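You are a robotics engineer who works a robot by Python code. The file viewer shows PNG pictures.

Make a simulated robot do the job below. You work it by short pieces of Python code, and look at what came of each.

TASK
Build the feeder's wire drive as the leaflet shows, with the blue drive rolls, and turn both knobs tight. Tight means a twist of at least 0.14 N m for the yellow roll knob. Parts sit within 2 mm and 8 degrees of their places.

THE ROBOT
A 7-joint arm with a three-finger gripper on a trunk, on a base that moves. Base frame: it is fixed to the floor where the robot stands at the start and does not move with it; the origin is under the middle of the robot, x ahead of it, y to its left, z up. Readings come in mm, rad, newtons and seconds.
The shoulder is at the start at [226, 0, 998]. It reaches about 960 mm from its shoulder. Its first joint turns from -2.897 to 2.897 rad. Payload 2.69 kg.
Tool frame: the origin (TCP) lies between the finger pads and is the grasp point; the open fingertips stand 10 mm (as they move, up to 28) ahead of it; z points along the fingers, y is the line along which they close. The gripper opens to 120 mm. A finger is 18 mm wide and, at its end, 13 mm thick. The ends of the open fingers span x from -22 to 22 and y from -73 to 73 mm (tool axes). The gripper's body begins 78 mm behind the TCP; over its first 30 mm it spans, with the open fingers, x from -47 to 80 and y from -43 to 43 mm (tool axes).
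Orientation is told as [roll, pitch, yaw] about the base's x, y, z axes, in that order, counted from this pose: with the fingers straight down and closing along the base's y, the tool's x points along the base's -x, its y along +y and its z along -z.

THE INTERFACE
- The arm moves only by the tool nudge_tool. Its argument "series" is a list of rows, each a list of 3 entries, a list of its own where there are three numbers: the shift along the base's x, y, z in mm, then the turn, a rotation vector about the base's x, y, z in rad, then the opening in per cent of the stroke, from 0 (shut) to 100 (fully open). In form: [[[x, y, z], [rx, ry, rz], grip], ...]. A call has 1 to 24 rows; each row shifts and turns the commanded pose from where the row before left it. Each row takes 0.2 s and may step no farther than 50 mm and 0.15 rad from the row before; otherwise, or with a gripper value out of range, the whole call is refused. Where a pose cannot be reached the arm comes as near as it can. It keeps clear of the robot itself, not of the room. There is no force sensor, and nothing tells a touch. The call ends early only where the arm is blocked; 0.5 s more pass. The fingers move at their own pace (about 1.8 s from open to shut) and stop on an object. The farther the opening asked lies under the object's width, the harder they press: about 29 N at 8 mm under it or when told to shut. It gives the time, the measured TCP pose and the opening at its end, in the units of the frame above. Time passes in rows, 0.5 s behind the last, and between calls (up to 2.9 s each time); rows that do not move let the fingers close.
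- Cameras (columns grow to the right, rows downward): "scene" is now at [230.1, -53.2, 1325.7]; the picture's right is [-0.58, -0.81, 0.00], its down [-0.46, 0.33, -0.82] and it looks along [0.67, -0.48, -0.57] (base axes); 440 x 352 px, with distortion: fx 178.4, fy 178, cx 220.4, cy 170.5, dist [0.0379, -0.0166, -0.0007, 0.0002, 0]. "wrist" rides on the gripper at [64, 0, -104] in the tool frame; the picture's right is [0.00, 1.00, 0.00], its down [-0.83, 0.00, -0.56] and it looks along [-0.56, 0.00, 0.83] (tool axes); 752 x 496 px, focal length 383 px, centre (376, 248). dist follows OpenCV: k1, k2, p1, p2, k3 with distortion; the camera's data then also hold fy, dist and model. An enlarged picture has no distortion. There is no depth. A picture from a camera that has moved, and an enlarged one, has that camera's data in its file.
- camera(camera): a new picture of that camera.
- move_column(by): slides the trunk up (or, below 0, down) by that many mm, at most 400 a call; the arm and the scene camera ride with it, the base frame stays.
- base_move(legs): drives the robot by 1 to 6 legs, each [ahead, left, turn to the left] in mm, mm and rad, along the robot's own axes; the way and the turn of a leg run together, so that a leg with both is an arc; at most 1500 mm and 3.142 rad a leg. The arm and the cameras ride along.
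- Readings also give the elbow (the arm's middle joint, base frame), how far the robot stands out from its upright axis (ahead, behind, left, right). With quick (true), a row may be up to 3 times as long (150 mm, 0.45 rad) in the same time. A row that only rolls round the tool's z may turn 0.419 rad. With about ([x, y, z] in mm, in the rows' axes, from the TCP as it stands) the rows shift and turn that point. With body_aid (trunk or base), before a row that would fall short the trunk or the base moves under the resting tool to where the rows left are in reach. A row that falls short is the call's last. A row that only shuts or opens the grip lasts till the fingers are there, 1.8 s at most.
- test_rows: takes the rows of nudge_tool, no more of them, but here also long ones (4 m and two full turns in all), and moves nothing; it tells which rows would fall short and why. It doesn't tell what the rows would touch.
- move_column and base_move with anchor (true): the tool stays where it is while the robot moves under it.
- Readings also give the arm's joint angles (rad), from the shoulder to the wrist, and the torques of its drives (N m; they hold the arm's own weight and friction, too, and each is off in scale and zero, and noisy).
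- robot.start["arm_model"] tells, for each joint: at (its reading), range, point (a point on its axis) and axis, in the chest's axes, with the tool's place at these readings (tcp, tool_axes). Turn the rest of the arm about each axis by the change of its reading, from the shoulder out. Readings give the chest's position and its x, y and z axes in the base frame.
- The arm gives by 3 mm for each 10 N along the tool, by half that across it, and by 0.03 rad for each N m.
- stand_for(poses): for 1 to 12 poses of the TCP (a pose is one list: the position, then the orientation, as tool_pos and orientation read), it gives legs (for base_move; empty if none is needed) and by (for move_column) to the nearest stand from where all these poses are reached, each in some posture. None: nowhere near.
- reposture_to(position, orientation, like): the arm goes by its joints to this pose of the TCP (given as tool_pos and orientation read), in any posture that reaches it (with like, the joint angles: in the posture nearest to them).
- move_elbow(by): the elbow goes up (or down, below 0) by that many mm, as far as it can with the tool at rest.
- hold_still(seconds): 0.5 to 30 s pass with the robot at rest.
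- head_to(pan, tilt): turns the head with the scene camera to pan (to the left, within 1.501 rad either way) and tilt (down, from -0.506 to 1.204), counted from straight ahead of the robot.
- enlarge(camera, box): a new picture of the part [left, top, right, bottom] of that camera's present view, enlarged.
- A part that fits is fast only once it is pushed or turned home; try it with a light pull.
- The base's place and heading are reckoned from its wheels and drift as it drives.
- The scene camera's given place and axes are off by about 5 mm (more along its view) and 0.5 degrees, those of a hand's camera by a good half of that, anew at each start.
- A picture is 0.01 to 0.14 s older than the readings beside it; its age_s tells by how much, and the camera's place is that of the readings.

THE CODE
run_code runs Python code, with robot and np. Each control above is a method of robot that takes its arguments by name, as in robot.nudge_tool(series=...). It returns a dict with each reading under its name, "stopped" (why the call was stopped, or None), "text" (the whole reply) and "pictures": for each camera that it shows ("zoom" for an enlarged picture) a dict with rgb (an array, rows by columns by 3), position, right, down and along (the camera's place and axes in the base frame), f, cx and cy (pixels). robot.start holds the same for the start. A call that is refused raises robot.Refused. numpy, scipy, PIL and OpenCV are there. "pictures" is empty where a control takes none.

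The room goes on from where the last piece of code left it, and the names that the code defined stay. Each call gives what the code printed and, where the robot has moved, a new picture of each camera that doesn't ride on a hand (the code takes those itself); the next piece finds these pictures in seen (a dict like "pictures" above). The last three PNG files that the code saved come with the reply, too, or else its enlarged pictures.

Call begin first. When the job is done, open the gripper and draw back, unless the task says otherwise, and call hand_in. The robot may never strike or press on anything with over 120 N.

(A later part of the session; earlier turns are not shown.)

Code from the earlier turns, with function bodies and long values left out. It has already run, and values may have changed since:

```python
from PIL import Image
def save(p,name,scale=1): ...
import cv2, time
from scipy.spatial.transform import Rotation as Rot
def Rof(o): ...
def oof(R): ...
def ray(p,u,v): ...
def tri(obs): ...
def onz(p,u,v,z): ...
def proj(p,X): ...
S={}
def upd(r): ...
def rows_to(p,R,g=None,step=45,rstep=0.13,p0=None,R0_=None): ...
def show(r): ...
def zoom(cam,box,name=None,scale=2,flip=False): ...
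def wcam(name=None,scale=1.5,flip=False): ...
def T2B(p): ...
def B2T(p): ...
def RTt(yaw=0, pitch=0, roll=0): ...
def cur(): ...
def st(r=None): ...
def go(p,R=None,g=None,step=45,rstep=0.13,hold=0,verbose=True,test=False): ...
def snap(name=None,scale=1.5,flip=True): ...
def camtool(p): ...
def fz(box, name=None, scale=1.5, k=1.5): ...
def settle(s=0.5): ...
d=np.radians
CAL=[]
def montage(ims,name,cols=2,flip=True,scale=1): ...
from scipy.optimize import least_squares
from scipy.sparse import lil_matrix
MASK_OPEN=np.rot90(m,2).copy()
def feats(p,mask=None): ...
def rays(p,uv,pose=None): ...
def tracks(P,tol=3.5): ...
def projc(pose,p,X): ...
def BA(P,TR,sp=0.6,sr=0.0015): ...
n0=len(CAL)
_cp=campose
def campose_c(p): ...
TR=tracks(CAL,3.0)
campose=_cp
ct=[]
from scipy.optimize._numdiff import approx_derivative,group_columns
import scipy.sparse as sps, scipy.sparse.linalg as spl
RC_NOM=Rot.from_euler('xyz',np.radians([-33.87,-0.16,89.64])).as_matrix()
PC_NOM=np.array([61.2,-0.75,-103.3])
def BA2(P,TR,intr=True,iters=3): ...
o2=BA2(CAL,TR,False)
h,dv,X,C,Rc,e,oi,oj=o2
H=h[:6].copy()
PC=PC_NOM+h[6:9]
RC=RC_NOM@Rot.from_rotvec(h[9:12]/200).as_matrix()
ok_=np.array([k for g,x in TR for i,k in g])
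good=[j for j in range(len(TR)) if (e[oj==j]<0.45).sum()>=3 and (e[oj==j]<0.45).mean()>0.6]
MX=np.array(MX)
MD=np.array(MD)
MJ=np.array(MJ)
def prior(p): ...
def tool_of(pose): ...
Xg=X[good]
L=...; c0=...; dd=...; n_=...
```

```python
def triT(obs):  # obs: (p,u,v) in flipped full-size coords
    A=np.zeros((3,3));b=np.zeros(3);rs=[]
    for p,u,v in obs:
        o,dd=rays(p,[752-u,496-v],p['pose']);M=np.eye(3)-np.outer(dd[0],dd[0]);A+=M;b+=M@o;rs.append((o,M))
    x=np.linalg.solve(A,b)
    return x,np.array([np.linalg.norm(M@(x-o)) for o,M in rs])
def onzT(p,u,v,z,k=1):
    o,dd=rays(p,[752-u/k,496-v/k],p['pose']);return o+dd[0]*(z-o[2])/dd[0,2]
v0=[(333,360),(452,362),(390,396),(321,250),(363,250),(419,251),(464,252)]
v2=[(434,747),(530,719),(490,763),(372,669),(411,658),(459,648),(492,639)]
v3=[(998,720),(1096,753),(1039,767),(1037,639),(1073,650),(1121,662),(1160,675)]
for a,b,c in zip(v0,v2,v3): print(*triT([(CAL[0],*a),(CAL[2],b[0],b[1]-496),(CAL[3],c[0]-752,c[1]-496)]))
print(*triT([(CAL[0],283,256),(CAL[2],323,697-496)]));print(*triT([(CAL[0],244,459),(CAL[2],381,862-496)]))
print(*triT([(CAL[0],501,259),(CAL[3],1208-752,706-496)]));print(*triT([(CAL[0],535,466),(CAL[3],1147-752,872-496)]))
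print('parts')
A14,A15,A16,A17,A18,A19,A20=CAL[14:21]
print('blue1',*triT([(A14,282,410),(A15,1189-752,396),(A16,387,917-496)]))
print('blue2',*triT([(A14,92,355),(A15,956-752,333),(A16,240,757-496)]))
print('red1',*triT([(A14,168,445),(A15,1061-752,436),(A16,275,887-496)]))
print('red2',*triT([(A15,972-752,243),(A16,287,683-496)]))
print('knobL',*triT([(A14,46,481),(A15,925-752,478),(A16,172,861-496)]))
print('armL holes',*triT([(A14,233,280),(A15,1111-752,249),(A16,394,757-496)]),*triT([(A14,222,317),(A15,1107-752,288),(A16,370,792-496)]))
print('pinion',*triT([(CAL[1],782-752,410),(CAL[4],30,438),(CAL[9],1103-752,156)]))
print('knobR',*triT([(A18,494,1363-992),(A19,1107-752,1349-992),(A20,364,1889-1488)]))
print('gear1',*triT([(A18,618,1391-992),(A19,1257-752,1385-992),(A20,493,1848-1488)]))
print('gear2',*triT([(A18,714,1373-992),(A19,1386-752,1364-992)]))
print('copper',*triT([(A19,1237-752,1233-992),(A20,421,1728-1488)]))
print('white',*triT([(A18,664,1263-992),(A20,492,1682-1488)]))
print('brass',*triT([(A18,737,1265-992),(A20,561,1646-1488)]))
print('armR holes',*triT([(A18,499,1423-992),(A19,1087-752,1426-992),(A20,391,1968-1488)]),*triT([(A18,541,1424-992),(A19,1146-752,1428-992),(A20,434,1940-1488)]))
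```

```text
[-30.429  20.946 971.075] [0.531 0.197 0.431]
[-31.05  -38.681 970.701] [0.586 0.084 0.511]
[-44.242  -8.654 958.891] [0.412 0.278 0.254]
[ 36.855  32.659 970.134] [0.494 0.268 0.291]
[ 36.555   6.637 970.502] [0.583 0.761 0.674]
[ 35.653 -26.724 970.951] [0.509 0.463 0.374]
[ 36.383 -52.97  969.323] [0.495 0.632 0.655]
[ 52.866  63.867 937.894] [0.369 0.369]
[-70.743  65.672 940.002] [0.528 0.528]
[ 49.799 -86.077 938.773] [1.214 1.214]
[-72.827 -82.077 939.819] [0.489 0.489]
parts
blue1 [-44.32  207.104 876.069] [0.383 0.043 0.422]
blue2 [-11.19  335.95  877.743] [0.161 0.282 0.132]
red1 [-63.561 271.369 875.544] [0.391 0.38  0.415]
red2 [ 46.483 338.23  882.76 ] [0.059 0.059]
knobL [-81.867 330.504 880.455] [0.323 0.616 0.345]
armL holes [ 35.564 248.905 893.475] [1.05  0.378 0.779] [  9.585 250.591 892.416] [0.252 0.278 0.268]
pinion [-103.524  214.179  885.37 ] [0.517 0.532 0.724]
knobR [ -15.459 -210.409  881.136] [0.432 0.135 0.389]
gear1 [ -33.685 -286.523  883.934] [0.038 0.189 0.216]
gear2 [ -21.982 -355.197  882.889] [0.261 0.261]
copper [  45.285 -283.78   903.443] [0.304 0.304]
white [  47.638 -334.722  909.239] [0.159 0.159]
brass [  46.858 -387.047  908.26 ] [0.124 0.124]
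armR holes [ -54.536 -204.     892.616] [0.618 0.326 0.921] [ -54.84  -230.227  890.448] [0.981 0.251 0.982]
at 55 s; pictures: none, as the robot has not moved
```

```python
from scipy.ndimage import map_coordinates,gaussian_filter
def localize(p,mask=None,verbose=True,rad=7):
    pr=prior(p); kp,ds,sz=feats(p,mask); p['kp'],p['ds'],p['sz']=kp,ds,sz
    uv=projc(pr,p,MX); dep=(MX-pr[0])@pr[1][:,2]
    vis=np.where((dep>20)&(uv[:,0]>0)&(uv[:,0]<752)&(uv[:,1]>0)&(uv[:,1]<496))[0]
    best={}
    for m_ in vis:
        c=np.where((np.abs(kp-uv[m_]).max(1)<rad)&(sz<14))[0]
        if len(c)==0: continue
        dd=np.linalg.norm(ds[c]-MD[m_],axis=1);k=dd.argmin()
        if dd[k]<260 and (MJ[m_] not in best or dd[k]<best[MJ[m_]][0]): best[MJ[m_]]=(dd[k],m_,c[k])
    if len(best)<4:
        p['pose']=pr;p['loc']=0
        if verbose: print('  loc: too few',len(best))
        return p
    Xm=np.array([MX[b[1]] for b in best.values()]);U=np.array([kp[b[2]] for b in best.values()])
    ps=lambda v:(pr[0]+v[:3],pr[1]@Rot.from_rotvec(v[3:]/200).as_matrix())
    v=np.zeros(6);v[:]=0
    for it in range(10):
        E=projc(ps(v),p,Xm)-U; e=np.linalg.norm(E-(np.median(E,0) if it==0 else 0),axis=1);w=1/(1+(e/max(0.4,1.5*0.7**it))**2)
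        sol=least_squares(lambda v:np.r_[((projc(ps(v),p,Xm)-U)*w[:,None]/0.3).ravel(),v[:3]/0.5,v[3:]/200/0.0008],v);v=sol.x
    e=np.linalg.norm(projc(ps(v),p,Xm)-U,axis=1);p['pose']=ps(v);p['loc']=int((e<0.6).sum());p['inl']=U[e<0.6]
    sd=np.sqrt(np.diag(np.linalg.inv(sol.jac.T@sol.jac)))
    tp,tR=tool_of(p['pose'])
    if verbose: print('  loc n=%d/%d med %.2f'%(p['loc'],len(e),np.median(e)),'d',v[:3].round(2),'sd',sd[:3].round(2),'TCP',tp.round(2),'rpy',np.degrees(oof(tR)).round(2))
    return p
def look(name=None,scale=1.5,verbose=True):
    p=snap(name,scale); localize(p,MASK_OPEN if S['w']>115 else None,verbose); S['last']=p; return p
def zat(Xc,size,name=None,scale=1.5,p=None):
    # enlarged wrist picture round the T point Xc, 'size' mm wide
    p=p or S['last']; uv=projc(p['pose'],p,Xc)[0]; dep=(np.array(Xc)-p['pose'][0])@p['pose'][1][:,2]
    w=min(752,max(size*p['f']/dep,752/6)); hh=w*496/752
    l=np.clip(uv[0]-w/2,0,752-w);t=np.clip(uv[1]-hh/2,0,496-hh)
    z=zoom('wrist',[l,t,l+w,t+hh],name,scale,True); z['pose']=p['pose']; z['tp'],z['tR']=p['tp'],p['tR']; return z
def draw(z,curves,name=None,scale=1.5,col=(255,0,0),pts=None,pose=None):
    im=cv2.resize(np.ascontiguousarray(z['rgb']),None,fx=scale,fy=scale,interpolation=cv2.INTER_CUBIC)
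    for c in curves:
        uv=(projc(pose or z['pose'],z,c)*scale-0.5)*16
        cv2.polylines(im,[uv.astype(np.int32)],False,col,1,cv2.LINE_AA,4)
    if pts is not None:
        for q in pts: cv2.circle(im,tuple(((q*scale-0.5)*16).astype(int).tolist()),20,(0,255,0),-1,cv2.LINE_AA,4)
    if not z.get('noflip'): im=np.rot90(im,2)
    if name: Image.fromarray(im).save(name)
    return im
def circ(c,r,a0=0,a1=360,n=60):
    t=np.radians(np.linspace(a0,a1,n));return np.c_[c[0]+r*np.cos(t),c[1]+r*np.sin(t),np.full(n,c[2])]
def seg(a,b,n=12,m=0.0): 
    t=np.linspace(m,1-m,n)[:,None];return np.array(a)*(1-t)+np.array(b)*t
def ngon(c,af,ang,N,n=10,m=0.12):
    # across flats af, a flat's normal at angle ang (deg)
    Rr=af/2/np.cos(np.pi/N);V=[np.array(c)+Rr*np.array([np.cos(d(ang)+np.pi/N*(2*k+1)),np.sin(d(ang)+np.pi/N*(2*k+1)),0]) for k in range(N)]
    return [seg(V[k-1],V[k],n,m) for k in range(N)]
def sil(c,r,z0,z1,Cam,n=10):
    v=Cam[:2]-np.array(c[:2]);D=np.linalg.norm(v);a=np.arctan2(v[1],v[0]);b=np.arccos(min(1,r/D))
    return [seg([c[0]+r*np.cos(a+s*b),c[1]+r*np.sin(a+s*b),z0],[c[0]+r*np.cos(a+s*b),c[1]+r*np.sin(a+s*b),z1],n) for s in(1,-1)]
def edgefit(model,v0,views,sig=None,widths=(1.2,0.7,0.4,0.3),thr=2.0,verbose=True,scale_mm=0.08,chan=None):
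    v0=np.array(v0,float);v=v0.copy();sig=np.full(len(v),10.) if sig is None else np.array(sig,float)
    for z in views:
        if 'sm' not in z: z['sm']=gaussian_filter(z['rgb'].astype(float),(1,1,0))
    for wmm in widths:
        obs=[]
        for z in views:
            cs=model(v,z);P3=np.vstack(cs);uv=projc(z['pose'],z,P3)
            tg=np.vstack([np.gradient(projc(z['pose'],z,c),axis=0) for c in cs]);nn=np.c_[-tg[:,1],tg[:,0]];nn/=np.linalg.norm(nn,axis=1)[:,None]+1e-9
            k=z['f']/((P3-z['pose'][0])@z['pose'][1][:,2]);W=max(2,wmm*k.mean());s=np.arange(-W-1,W+1.01,0.5)
            Q=uv[:,None,:]+s[None,:,None]*nn[:,None,:]-0.5
            I=z['sm'] if chan is None else chan(z['sm'])[...,None]
            prof=np.stack([map_coordinates(I[...,c],[Q[...,1],Q[...,0]],order=1,mode='nearest') for c in range(I.shape[2])],-1)
            g=np.sqrt(((prof[:,2:]-prof[:,:-2])**2).mean(-1));ss=s[1:-1]
            pk=np.zeros_like(g);pk[:,1:-1]=g[:,1:-1]*((g[:,1:-1]>=g[:,:-2])&(g[:,1:-1]>=g[:,2:]))
            j=np.clip((pk*np.exp(-0.5*(ss/W)**2)).argmax(1),1,len(ss)-2);ii=np.arange(len(j))
            a,b,c=g[ii,j-1],g[ii,j],g[ii,j+1];off=ss[j]+0.5*np.clip(0.5*(a-c)/(a-2*b+c-1e-9),-1,1)
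            okk=(pk[ii,j]>thr)&(uv[:,0]>3)&(uv[:,0]<z['rgb'].shape[1]-3)&(uv[:,1]>3)&(uv[:,1]<z['rgb'].shape[0]-3)
            obs.append((uv+off[:,None]*nn,nn,okk,k))
        def rs(v): return [(((projc(z['pose'],z,np.vstack(model(v,z)))-q)*nn).sum(1)/k)[okk] for z,(q,nn,okk,k) in zip(views,obs)]
        for it in range(4):
            e=np.concatenate(rs(v));w=1/np.sqrt(1+(e/max(scale_mm,wmm*0.6**(it+1)))**2)
            sol=least_squares(lambda v:np.r_[np.concatenate(rs(v))*w/0.2,(v-v0)/sig],v);v=sol.x
    E=rs(v)
    for z,(q,nn,okk,k),e in zip(views,obs,E): z['fitpts']=q[okk][abs(e)<0.15]
    e=np.concatenate(E)
    if verbose: print('  fit',v.round(2),'inl %d/%d med %.3f'%((abs(e)<0.15).sum(),sum(len(o[2]) for o in obs),np.median(abs(e))),'sd',np.sqrt(np.diag(np.linalg.inv(sol.jac.T@sol.jac))).round(2))
    return v
go([-20,-200,1040],RTt())
FV=[]
for P,(y,pt,rl) in [([-55,-10,1000],(0,0,0)),([-45,-25,1005],(40,0,0)),([-45,5,1005],(-35,0,0)),([-10,-10,1010],(0,0,0))]:
    go([P[0],P[1],1030],RTt(d(y),d(pt),d(rl)),verbose=False);go(P,verbose=False);settle();st();p=look()
    FV.append((p,zat([-35,-9,955],90),zat([36,-9,960],115),zat([-12,-9,944],40)))
montage([f[1]['rgb'] for f in FV],'a.png');montage([f[2]['rgb'] for f in FV],'b.png');montage([f[3]['rgb'] for f in FV],'c.png')
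```

```text
t=56.5 T [ -20.8 -201.5 1041.3] rpy [ 0.11 -0.4   0.11] w 120.0 stop None q [-0.54  2.01  1.27  1.76  1.08  1.75  1.8 ]
t=59.2 T [ -55.1  -11.1 1000.1] rpy [-0.    0.06 -0.  ] w 120.0 stop None q [-1.1   1.86  1.16  2.09  1.1   1.77  2.05]
  loc n=80/95 med 0.27 d [ 0.53 -0.4  -0.21] sd [0.12 0.16 0.11] TCP [-54.78 -11.26 999.57] rpy [ 0.03  0.13 -0.07]
t=62.0 T [ -45.2  -24.6 1002.7] rpy [-0.11  0.06 40.11] w 120.0 stop None q [-1.09  1.96  1.21  2.05  1.06  1.68  1.37]
  loc n=66/81 med 0.28 d [-0.1  -0.46  0.42] sd [0.14 0.18 0.17] TCP [ -46.25  -25.84 1003.22] rpy [-0.    0.21 40.02]
t=65.9 T [ -45.4    3.6 1003.8] rpy [ -0.06   0.17 -34.84] w 120.0 stop None q [-1.1   1.82  1.13  2.05  1.13  1.83  2.69]
  loc n=56/69 med 0.24 d [0.34 0.02 0.35] sd [0.2  0.18 0.16] TCP [ -44.68    3.1  1004.83] rpy [ -0.1    0.14 -35.01]
t=68.5 T [ -11.9  -11.  1012.2] rpy [-0.17  0.11 -0.4 ] w 120.0 stop None q [-1.05  1.94  1.23  1.94  1.1   1.73  2.15]
  loc n=99/120 med 0.28 d [ 0.65  0.46 -0.39] sd [0.15 0.17 0.13] TCP [ -11.52  -10.55 1011.22] rpy [-0.09  0.18 -0.35]
at 69 s; pictures: scene, a.png, b.png, c.png
```

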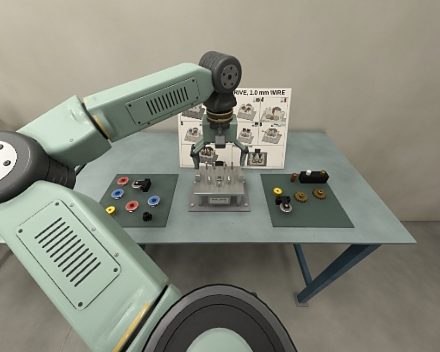

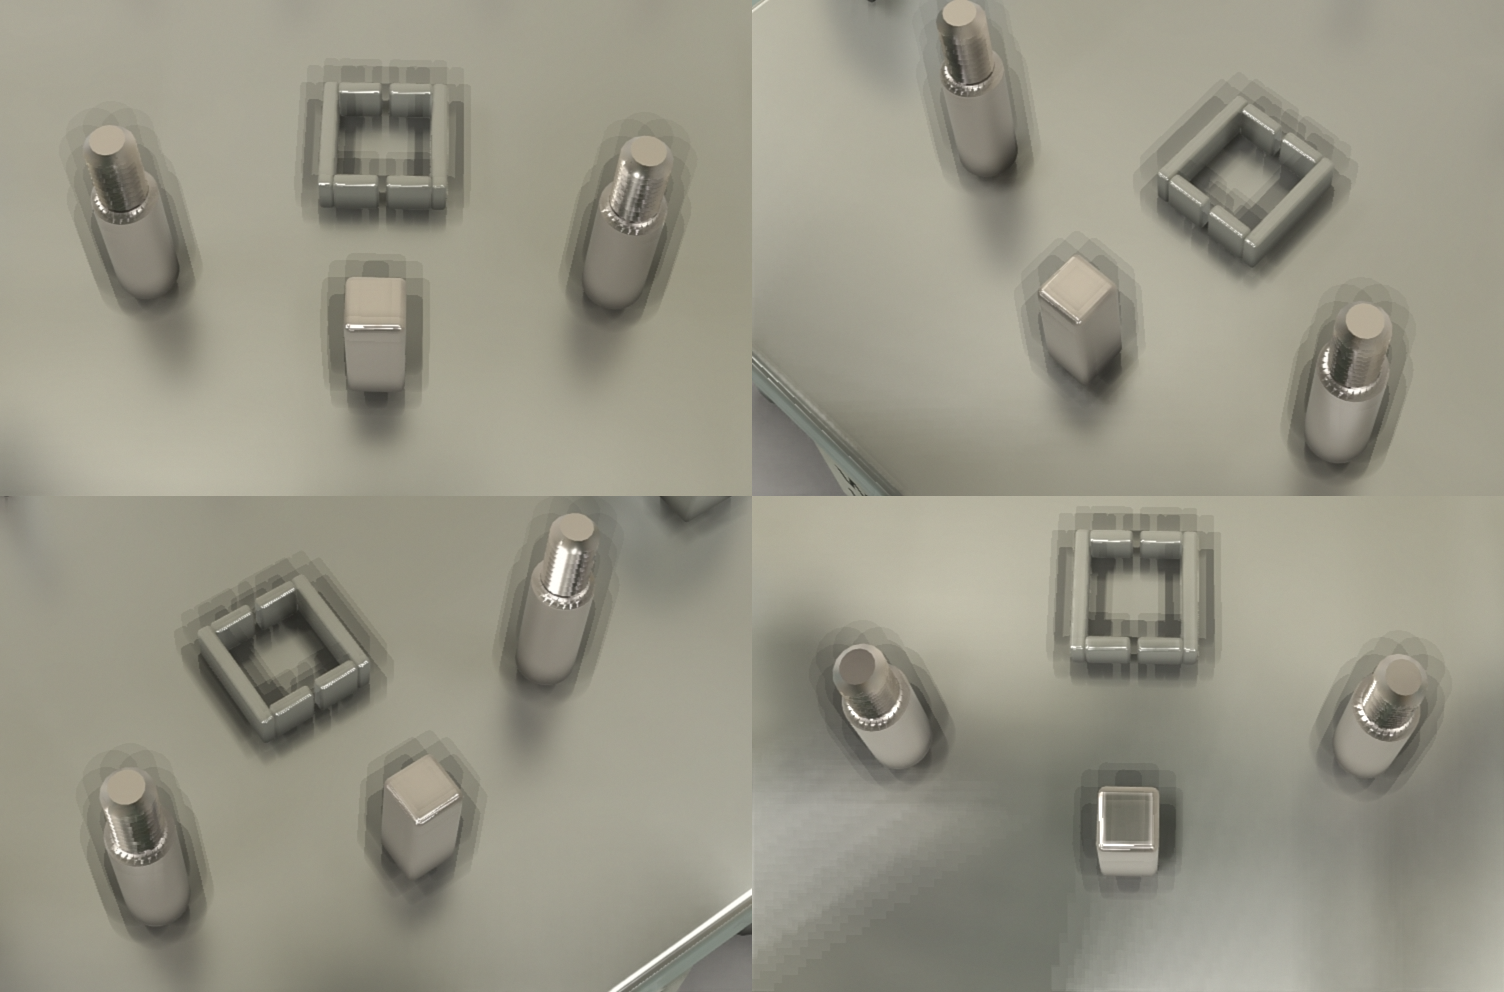

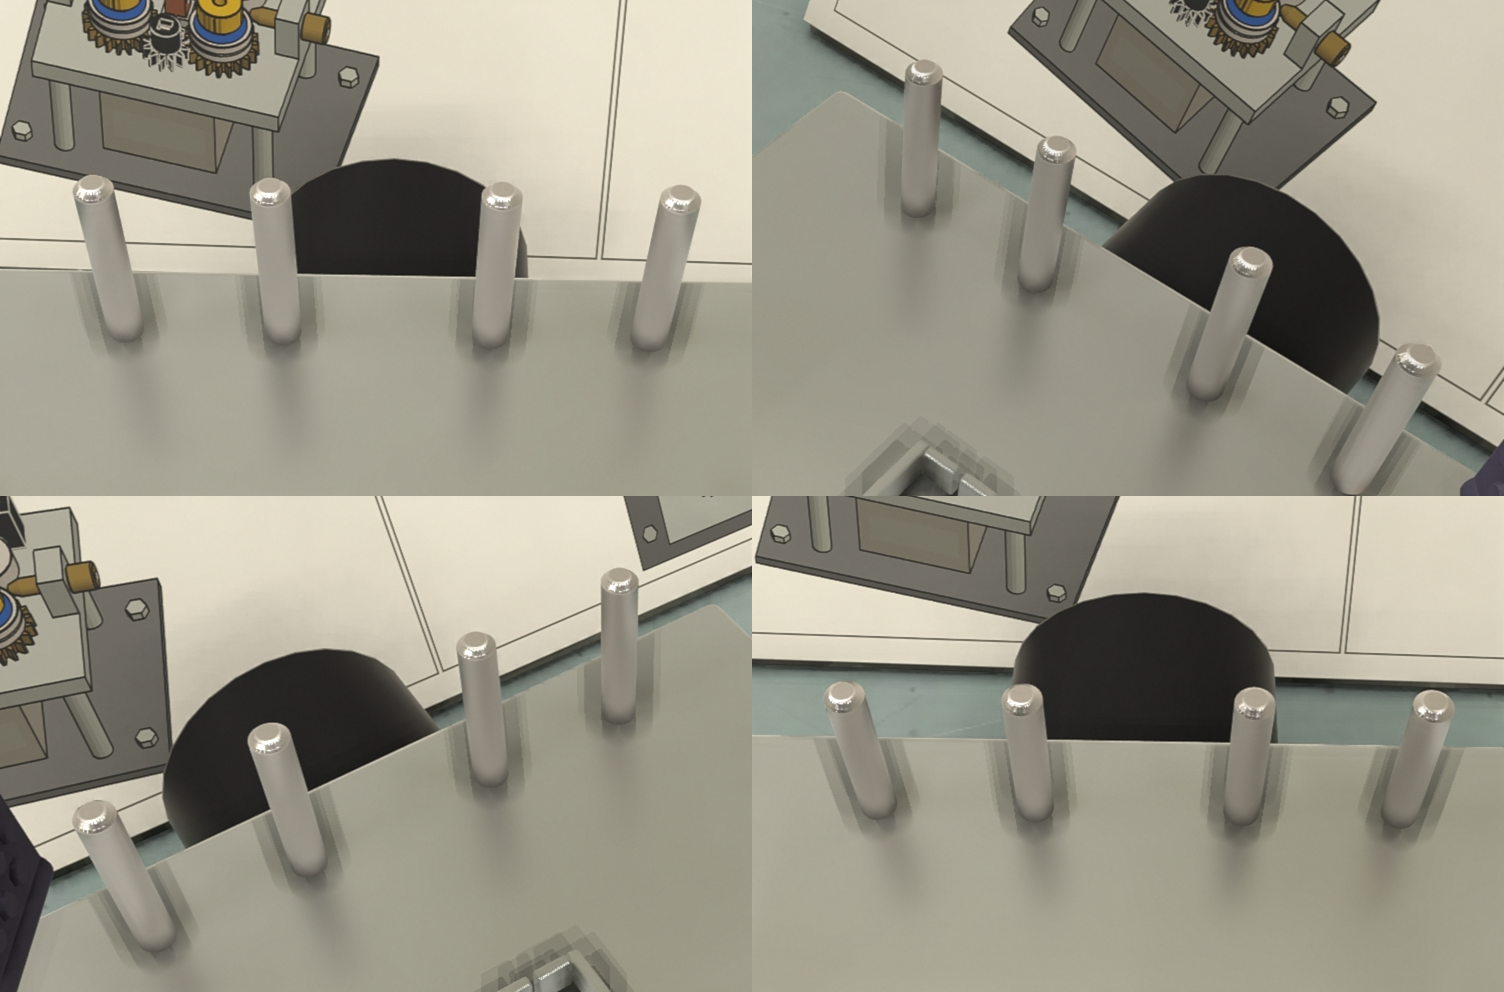

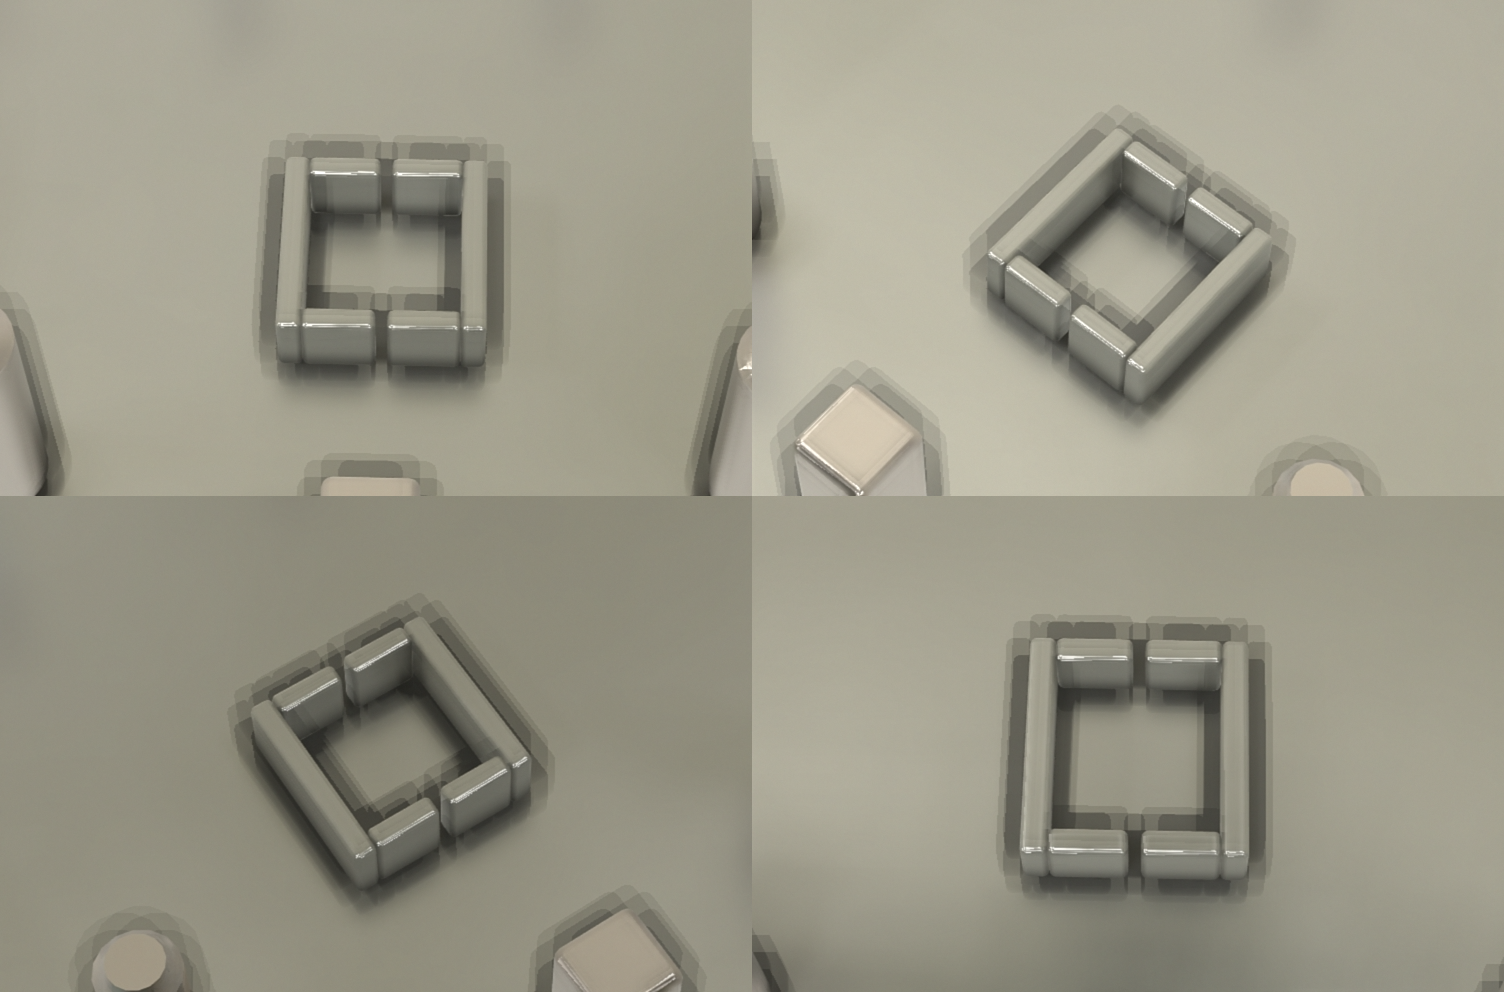

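```python
OFF=[(0,0),(752,0),(0,496),(752,496)]
def tm(k,pts): return triT([(FV[i][k],q[0]-OFF[i][0],q[1]-OFF[i][1]) for i,q in enumerate(pts) if q])
PL=tm(1,[(108.5,140),(959,13),(126,786),(857,666)]);PR=tm(1,[(648,151),(1365,320),(576,527),(1403,676)])
SH=tm(1,[(375,302),(1077,287),(422,786),(1128,817)])
print(PL,PR,SH,sep='\n')
pins=[tm(2,q) for q in [[(92,183),(923,68),(93,811),(842,691)],[(269,186),(1057,145),(268,733),(1022,693)],[(502,190),(1252,257),(475,641),(1255,696)],[(682,193),(1420,355),(620,577),(1434,700)]]]
for q in pins: print(q)
print('socket slits',tm(3,[(386,167),(1188,184),(340,662),(1140,648)]),tm(3,[(381,318),(1070,303),(440,803),(1135,841)]))
def m_top(v,z): return [circ(v[:3],v[3])]
def m_post(v,z): return [circ(v[:3],v[3])]+sil(v,v[4],v[2]-9,v[2]-3,z['pose'][0])+sil(v,v[5],943,957,z['pose'][0])
V1=[f[1] for f in FV];V2=[f[2] for f in FV]
vL=edgefit(m_post,[*PL[0],2,3,4],V1,widths=(0.6,0.4,0.3),thr=1);vR=edgefit(m_post,[*PR[0],2,3,4],V1,widths=(0.6,0.4,0.3),thr=1)
def m_pin(v,z): return [circ(v[:3],v[3])]+sil(v,v[4],945,v[2]-3,z['pose'][0],20)
vP=[edgefit(m_pin,[*q[0],1.8,3],V2,widths=(0.6,0.4,0.3),thr=1) for q in pins]
def m_sq(v,z): return ngon(v[:3],v[3],v[4],4,m=0.2)
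vS=edgefit(m_sq,[*SH[0],7,-0.7],V1,widths=(0.6,0.4,0.3),thr=1)
montage([draw(z,m_post(vL,z)+m_post(vR,z)+m_sq(vS,z)+[circ([vL[0],vL[1],939],4),circ([vL[0],vL[1],961],4)]+ngon([vS[0],vS[1],939],vS[3],vS[4],4),scale=1) for z in V1],'a.png',flip=False)
```

```text
(array([-30.897,  20.589, 972.205]), array([0.057, 0.094, 0.093, 0.201]))
(array([-31.87 , -39.441, 971.954]), array([0.112, 0.047, 0.144, 0.108]))
(array([-43.805,  -9.128, 958.443]), array([0.091, 0.06 , 0.124, 0.043]))
(array([ 36.588,  32.259, 971.907]), array([0.012, 0.195, 0.16 , 0.327]))
(array([ 36.53 ,   6.341, 971.506]), array([0.145, 0.175, 0.207, 0.339]))
(array([ 36.094, -27.589, 971.328]), array([0.088, 0.121, 0.304, 0.407]))
(array([ 35.419, -53.642, 971.379]), array([0.045, 0.125, 0.327, 0.402]))
socket slits (array([ -5.407,  -9.878, 946.77 ]), array([0.321, 0.049, 0.265, 0.017])) (array([-20.324,  -9.557, 946.432]), array([0.063, 0.116, 0.297, 0.132]))
  fit [-30.94  20.6  972.24   2.     2.93   4.  ] inl 318/400 med 0.068 sd [0.03 0.02 0.07 0.02 0.03 0.03]
  fit [-31.92 -39.5  971.97   2.     2.87   4.01] inl 327/400 med 0.057 sd [0.03 0.02 0.07 0.02 0.03 0.03]
  fit [ 36.79  32.37 971.92   1.71   3.  ] inl 298/400 med 0.068 sd [0.06 0.02 0.06 0.02 0.02]
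  fit [ 36.45   6.36 971.75   1.66   3.01] inl 318/400 med 0.065 sd [0.06 0.02 0.06 0.02 0.02]
  fit [ 35.79 -27.68 971.7    1.67   3.01] inl 362/400 med 0.068 sd [0.06 0.02 0.07 0.02 0.02]
  fit [ 35.34 -53.74 971.61   1.73   3.  ] inl 332/400 med 0.071 sd [0.06 0.02 0.07 0.02 0.02]
  fit [-43.84  -9.29 958.09   6.64   0.27] inl 119/160 med 0.059 sd [0.05 0.03 0.12 0.05 1.02]
at 69 s; pictures: a.png
```

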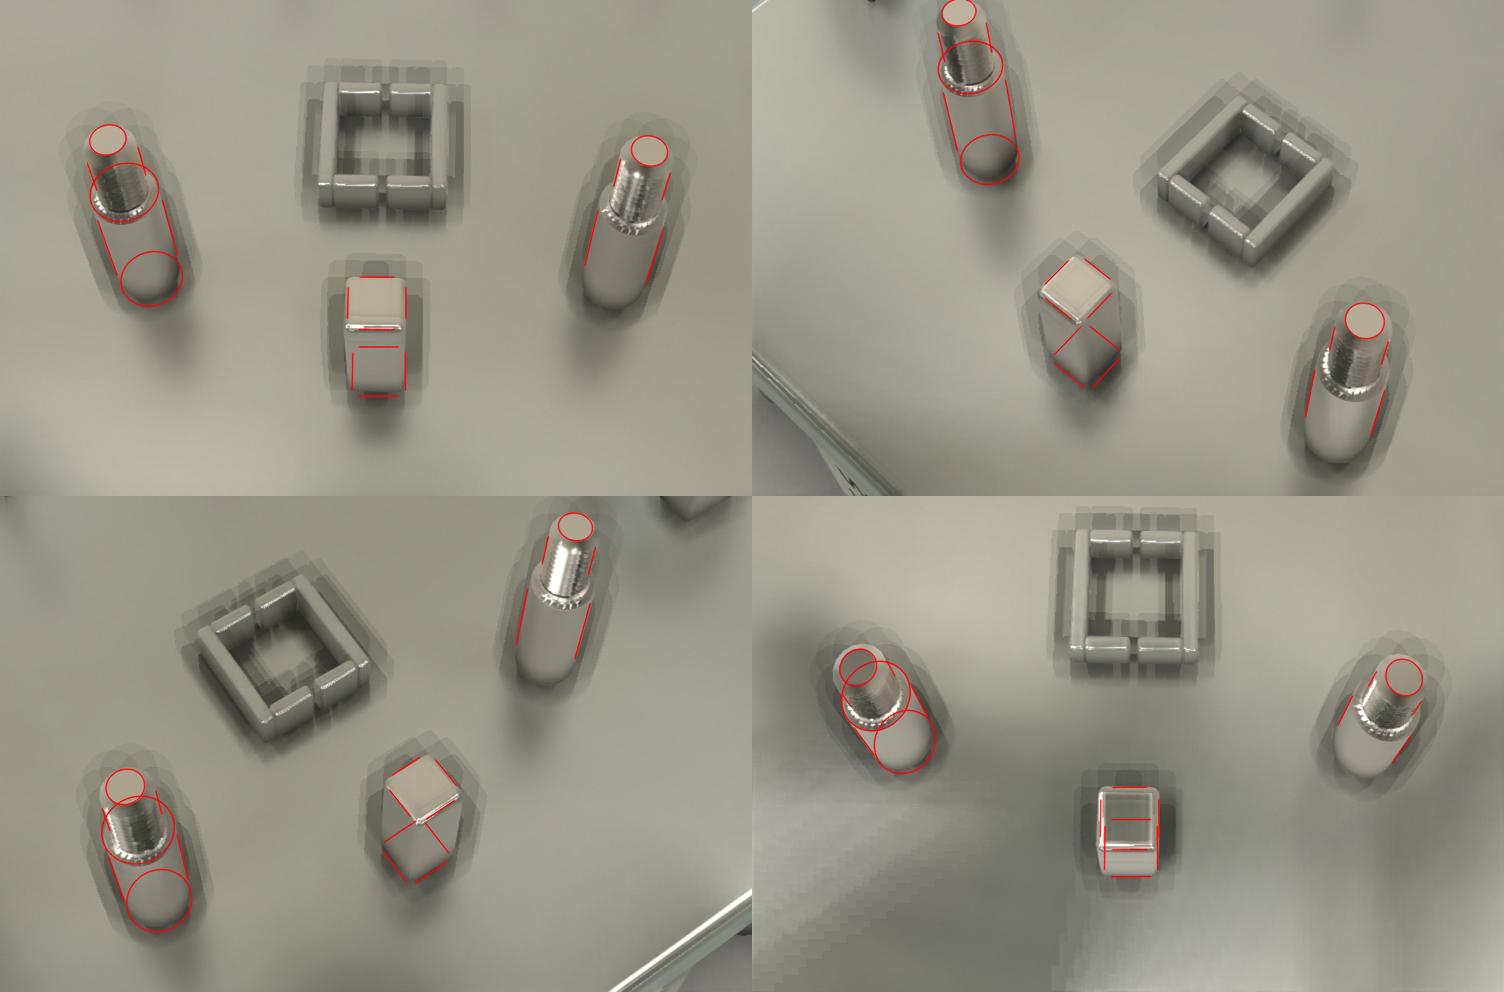

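```python
FY=-0.94; FO=np.array([-31.43,-9.45,0]); RF=Rot.from_euler('z',d(FY)).as_matrix()
def F(a,l,z): return FO+RF@np.array([a,l,z],float)
print(F(-12.4,0,958.3),F(18.55,0,946.5),F(67.5,43,971.8),F(67.5,-43,971.8))
def grip(mm,n=1):
    S['g']=float(np.clip(mm/1.2,0,100))
    r=upd(robot.nudge_tool(series=[[[0,0,0],[0,0,0],S['g']]]*n)); return r
go([-60,0,1040],RTt()); go([-150,60,1000],RTt())
GP={};GS={}
for w_ in [60,40,20,0]:
    grip(w_);settle();st();GP[w_]=snap()
    sc=robot.camera(camera='scene')['pictures']['scene']
    uv=proj(sc,T2B(cur()[0]));GS[w_]=zoom('scene',[uv[0]-40,uv[1]-40,uv[0]+40,uv[1]+24])
montage([GP[w]['rgb'] for w in GP],'a.png');montage([GS[w]['rgb'] for w in GS],'b.png',flip=False,scale=1.5)
```

```text
[-43.828  -9.247 958.3  ] [-12.882  -9.754 946.5  ] [ 36.766  32.437 971.8  ] [ 35.355 -53.552 971.8  ]
t=69.3 T [ -59.5    0.4 1039.2] rpy [ 0.4  -0.69  0.17] w 120.0 stop None q [-1.16  1.96  1.1   2.04  1.02  1.77  2.1 ]
t=70.4 T [-148.5   59.3  999.8] rpy [-0.11  0.06  0.11] w 120.0 stop None q [-1.48  1.83  1.    2.33  0.98  1.77  2.15]
t=72.0 T [-148.4   59.4 1000.1] rpy [-0.17  0.57  0.11] w 59.9 stop None q [-1.48  1.83  1.01  2.33  0.98  1.77  2.15]
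t=73.3 T [-148.4   59.4 1000.1] rpy [-0.17  0.57  0.11] w 40.4 stop None q [-1.48  1.83  1.01  2.33  0.98  1.77  2.15]
t=74.6 T [-148.4   59.4 1000.1] rpy [-0.17  0.57  0.11] w 20.3 stop None q [-1.48  1.83  1.01  2.33  0.98  1.77  2.15]
t=76.0 T [-148.4   59.4 1000.1] rpy [-0.17  0.57  0.11] w 0.1 stop None q [-1.48  1.83  1.01  2.33  0.98  1.77  2.15]
at 76 s; pictures: scene, a.png, b.png
```

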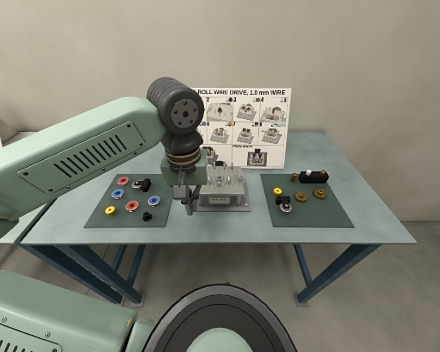

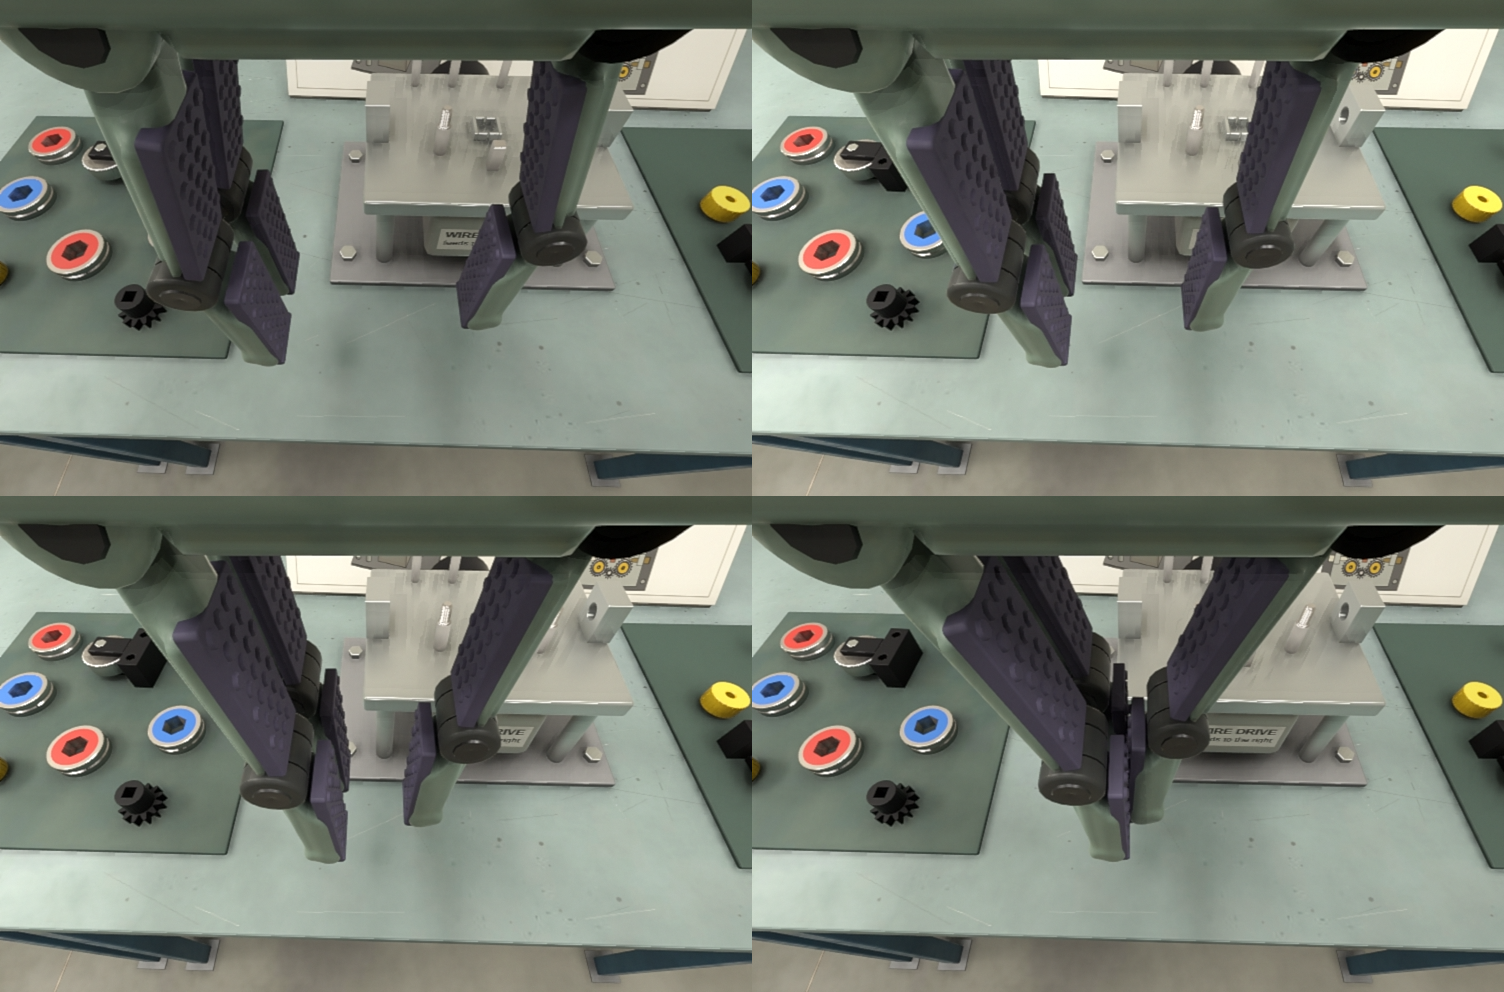

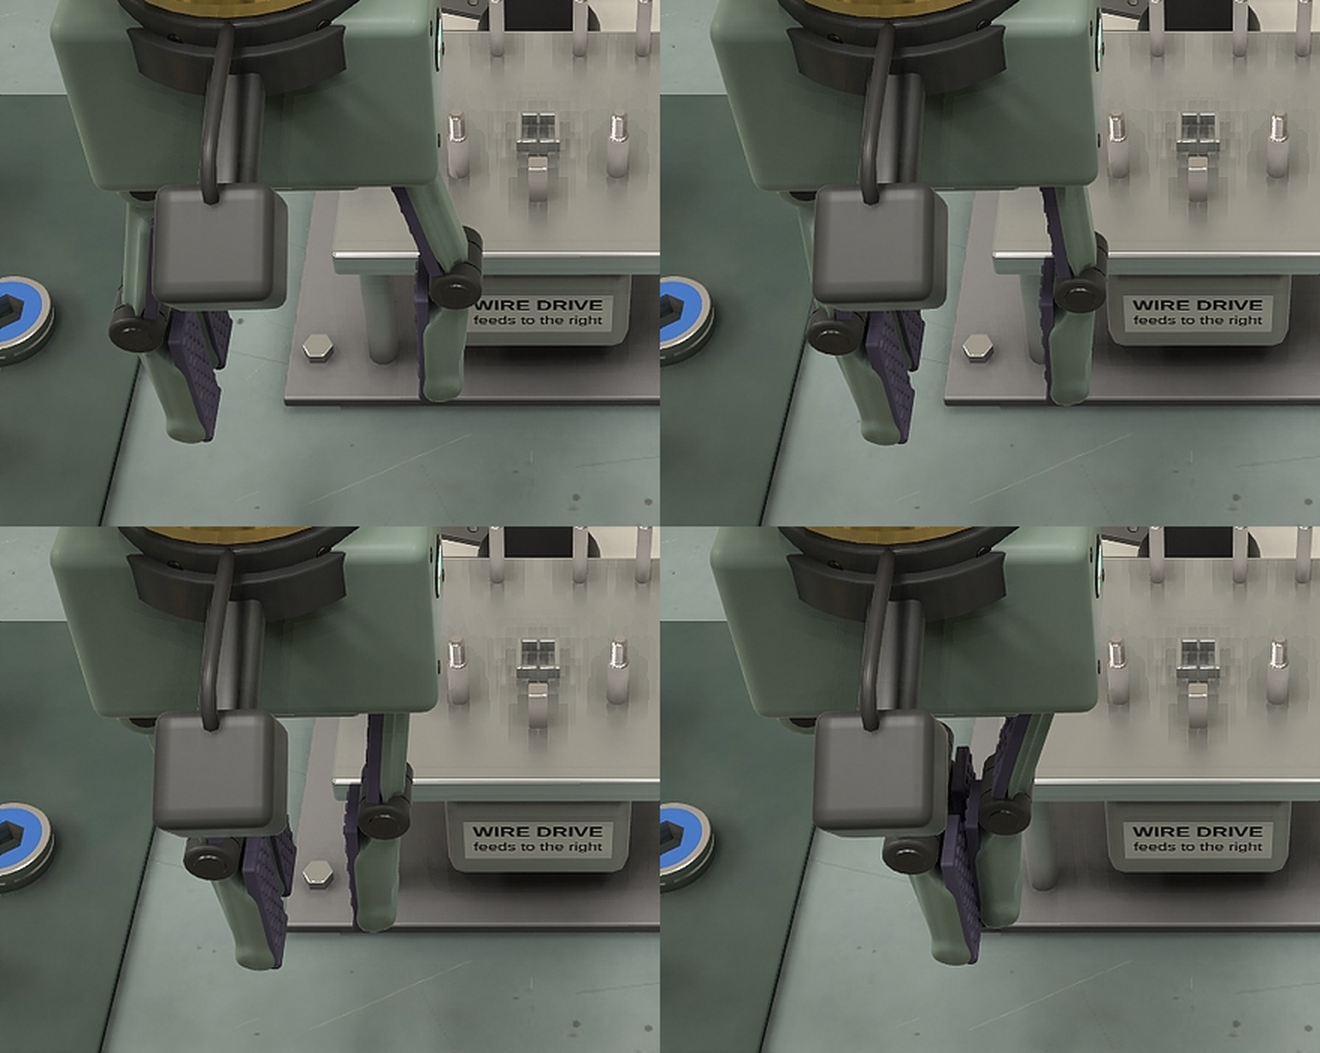

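```python
def toolpt(u,v,axis,val):
    o,dd=rays(GP[60],[752-u,496-v],(PC,RC));return o+dd[0]*(val-o[axis])/dd[0,axis]
for w_,a,b in [(120,(570,307),(175,346)),(60,(466,329),(283,364)),(40,(435,330),(313,365)),(20,(407,329),(343,364)),(0,(380,327),(376,362))]:
    print(w_,toolpt(*a,0,9),toolpt(*b,0,22), toolpt(*a,1,-w_/2-0.01),toolpt(*b,1,w_/2+.01))
print('far finger',toolpt(293,293,1,30),toolpt(299,258,1,30),'near far corner',toolpt(291,314,1,30),'thumb far',toolpt(457,281,1,-30),'pad top',toolpt(504,225,1,-30))
```

```text
120 [  9.    -61.767   7.449] [22.    59.327  8.493] [ 10.505 -60.01    4.269] [21.555 60.01   9.757]
60 [  9.    -32.678  26.012] [22.    30.434 25.471] [ 13.373 -30.01   15.213] [22.531 30.01  23.733]
40 [  9.    -21.809  27.115] [22.    20.486 26.374] [ 13.478 -20.01   15.961] [22.874 20.01  23.493]
20 [  9.    -11.74   26.334] [22.    10.268 25.07 ] [ 17.286 -10.01    5.822] [22.91  10.01  22.098]
0 [ 9.    -2.107 24.639] [22.    -0.77  22.702] [  95.901   -0.01  -187.654] [-367.386    0.01  1270.355]
far finger [-3.656 30.    23.616] [-20.026  30.     25.31 ] near far corner [ 4.065 30.    25.056] thumb far [ -6.555 -30.     19.055] pad top [  7.618 -30.    -32.934]
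at 76 s; pictures: none, as the robot has not moved
```

```python
grip(70)
PV=[]
for P,y in [([-103,214,960],0),([-103,214,945],60),([-115,214,945],0)]:
    go([P[0],P[1],S['p'][2]],RTt(d(y)),verbose=False);go(P,verbose=False);settle();st();p=look()
    PV.append(zat([-103.5,214,876],55))
montage([z['rgb'] for z in PV]+[p['rgb']],'a.png')
```

```text
t=79.9 T [-102.9  214.6  960.4] rpy [-0.    0.17 -0.  ] w 70.2 stop None q [-1.68  1.78  1.23  2.09  1.22  1.75  2.66]
  loc n=1/4 med 1.09 d [ 0.08 -0.27  0.03] sd [0.39 0.27 0.37] TCP [-102.28  214.44  960.22] rpy [-0.    0.09  0.02]
t=83.2 T [-102.8  213.3  944.8] rpy [ 0.11 -0.17 59.82] w 70.2 stop None q [-1.72  1.91  1.34  2.11  1.17  1.59  1.66]
  loc n=2/6 med 1.02 d [-0.    0.06 -0.06] sd [0.27 0.2  0.43] TCP [-102.78  213.29  945.13] rpy [ 0.15 -0.17 59.9 ]
t=86.4 T [-115.5  213.8  945.2] rpy [ 0.   -0.11 -0.11] w 70.2 stop None q [-1.72  1.75  1.25  2.14  1.24  1.74  2.65]
  loc: too few 2
at 86 s; pictures: scene, a.png
```

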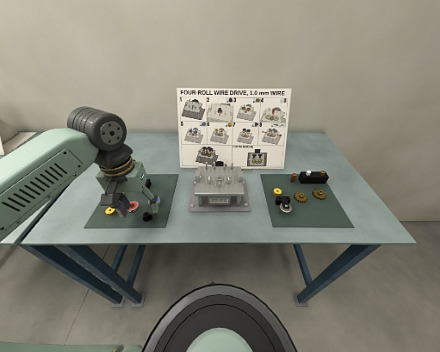

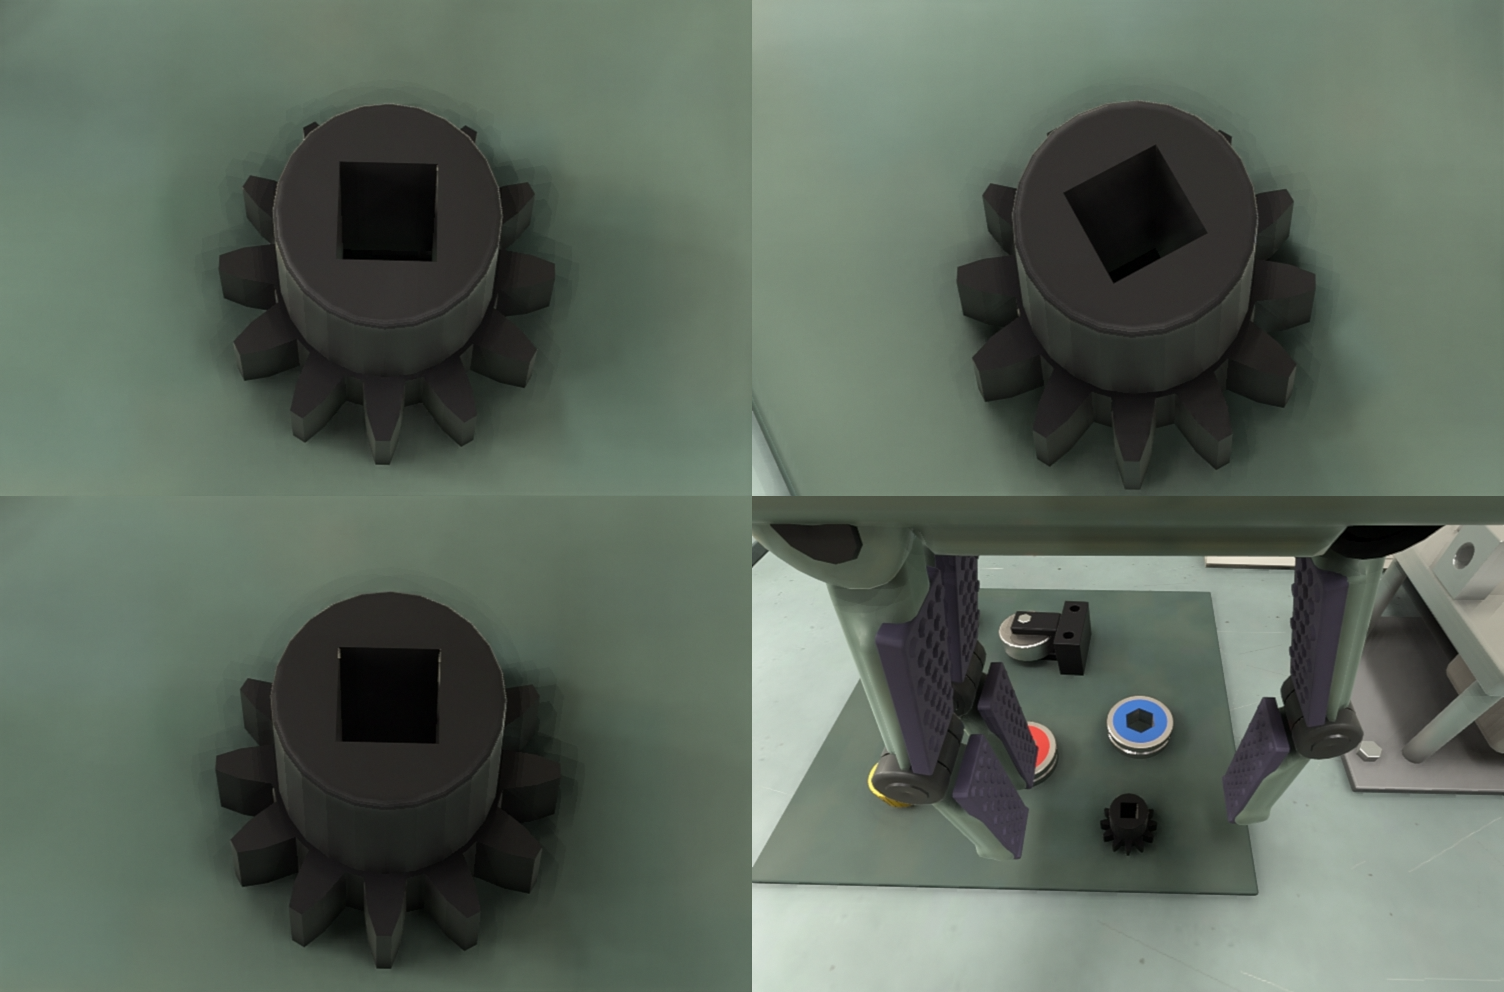

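```python
_loc=localize
def localize(p,mask=None,verbose=True,rad=7):
    _loc(p,mask,False,rad)
    if p['loc']<8: p['pose']=prior(p)
    tp,tR=tool_of(p['pose']);p['vp'],p['vR']=tp,tR
    if verbose: print('  loc n=%d'%p['loc'],'TCP',tp.round(2),'rpy',np.degrees(oof(tR)).round(2))
    return p
for z in PV: z['pose']=prior(z)
def m_pinion(v,z): return [circ(v[:3],v[3],-80,80)]+ngon(v[:3],v[4],v[5],4,n=20)
for z,c in zip(PV,[(388,211),(1136-752,214),(389,695-496)]):
    c0=onzT(z,*c,885)
    v=edgefit(m_pinion,[*c0,8.9,7.6,-1],[z],sig=[3,3,0.01,2,2,10],thr=1)
    z['v']=v
z=PV[0]
print('tips top',[onzT(z,u,w,871)-z['v'][:3] for u,w in [(219,262),(555,272),(382,441)]],'bottom',onzT(z,382,464,863)-z['v'][:3])
z=PV[2]
print('tips top',[onzT(z,u,w-496,871)-z['v'][:3] for u,w in [(217,762),(562,768),(384,936)]],'bottom',onzT(z,384,968-496,863)-z['v'][:3])
print(triT([(PV[0],388,211),(PV[1],384,214),(PV[2],389,199)]))
montage([draw(z,m_pinion(z['v'],z)+[circ([*z['v'][:2],871],14),circ([*z['v'][:2],863],14),circ([*z['v'][:2],871],9)],scale=1) for z in PV],'a.png',flip=False)
```

```text
fit [-103.51  213.41  885.      8.79    7.81   -0.96] inl 131/140 med 0.022 sd [0.03 0.03 0.01 0.04 0.05 0.79]
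  fit [-103.24  213.14  885.      8.85    7.83   -0.88] inl 118/140 med 0.032 sd [0.03 0.03 0.01 0.05 0.05 0.76]
  fit [-103.31  213.06  885.      8.77    7.78   -1.09] inl 137/140 med 0.033 sd [0.04 0.03 0.01 0.04 0.05 0.85]
tips top [array([  0.244,  14.112, -14.   ]), array([ -0.414, -14.129, -14.   ]), array([-14.171,   0.315, -14.   ])] bottom [-14.119   0.3   -22.   ]
tips top [array([  0.28 ,  13.991, -14.   ]), array([ -0.092, -14.269, -14.   ]), array([-14.136,   0.23 , -14.   ])] bottom [-14.103   0.225 -22.   ]
(array([-103.219,  213.178,  884.592]), array([0.235, 0.068, 0.207]))
at 86 s; pictures: a.png
```

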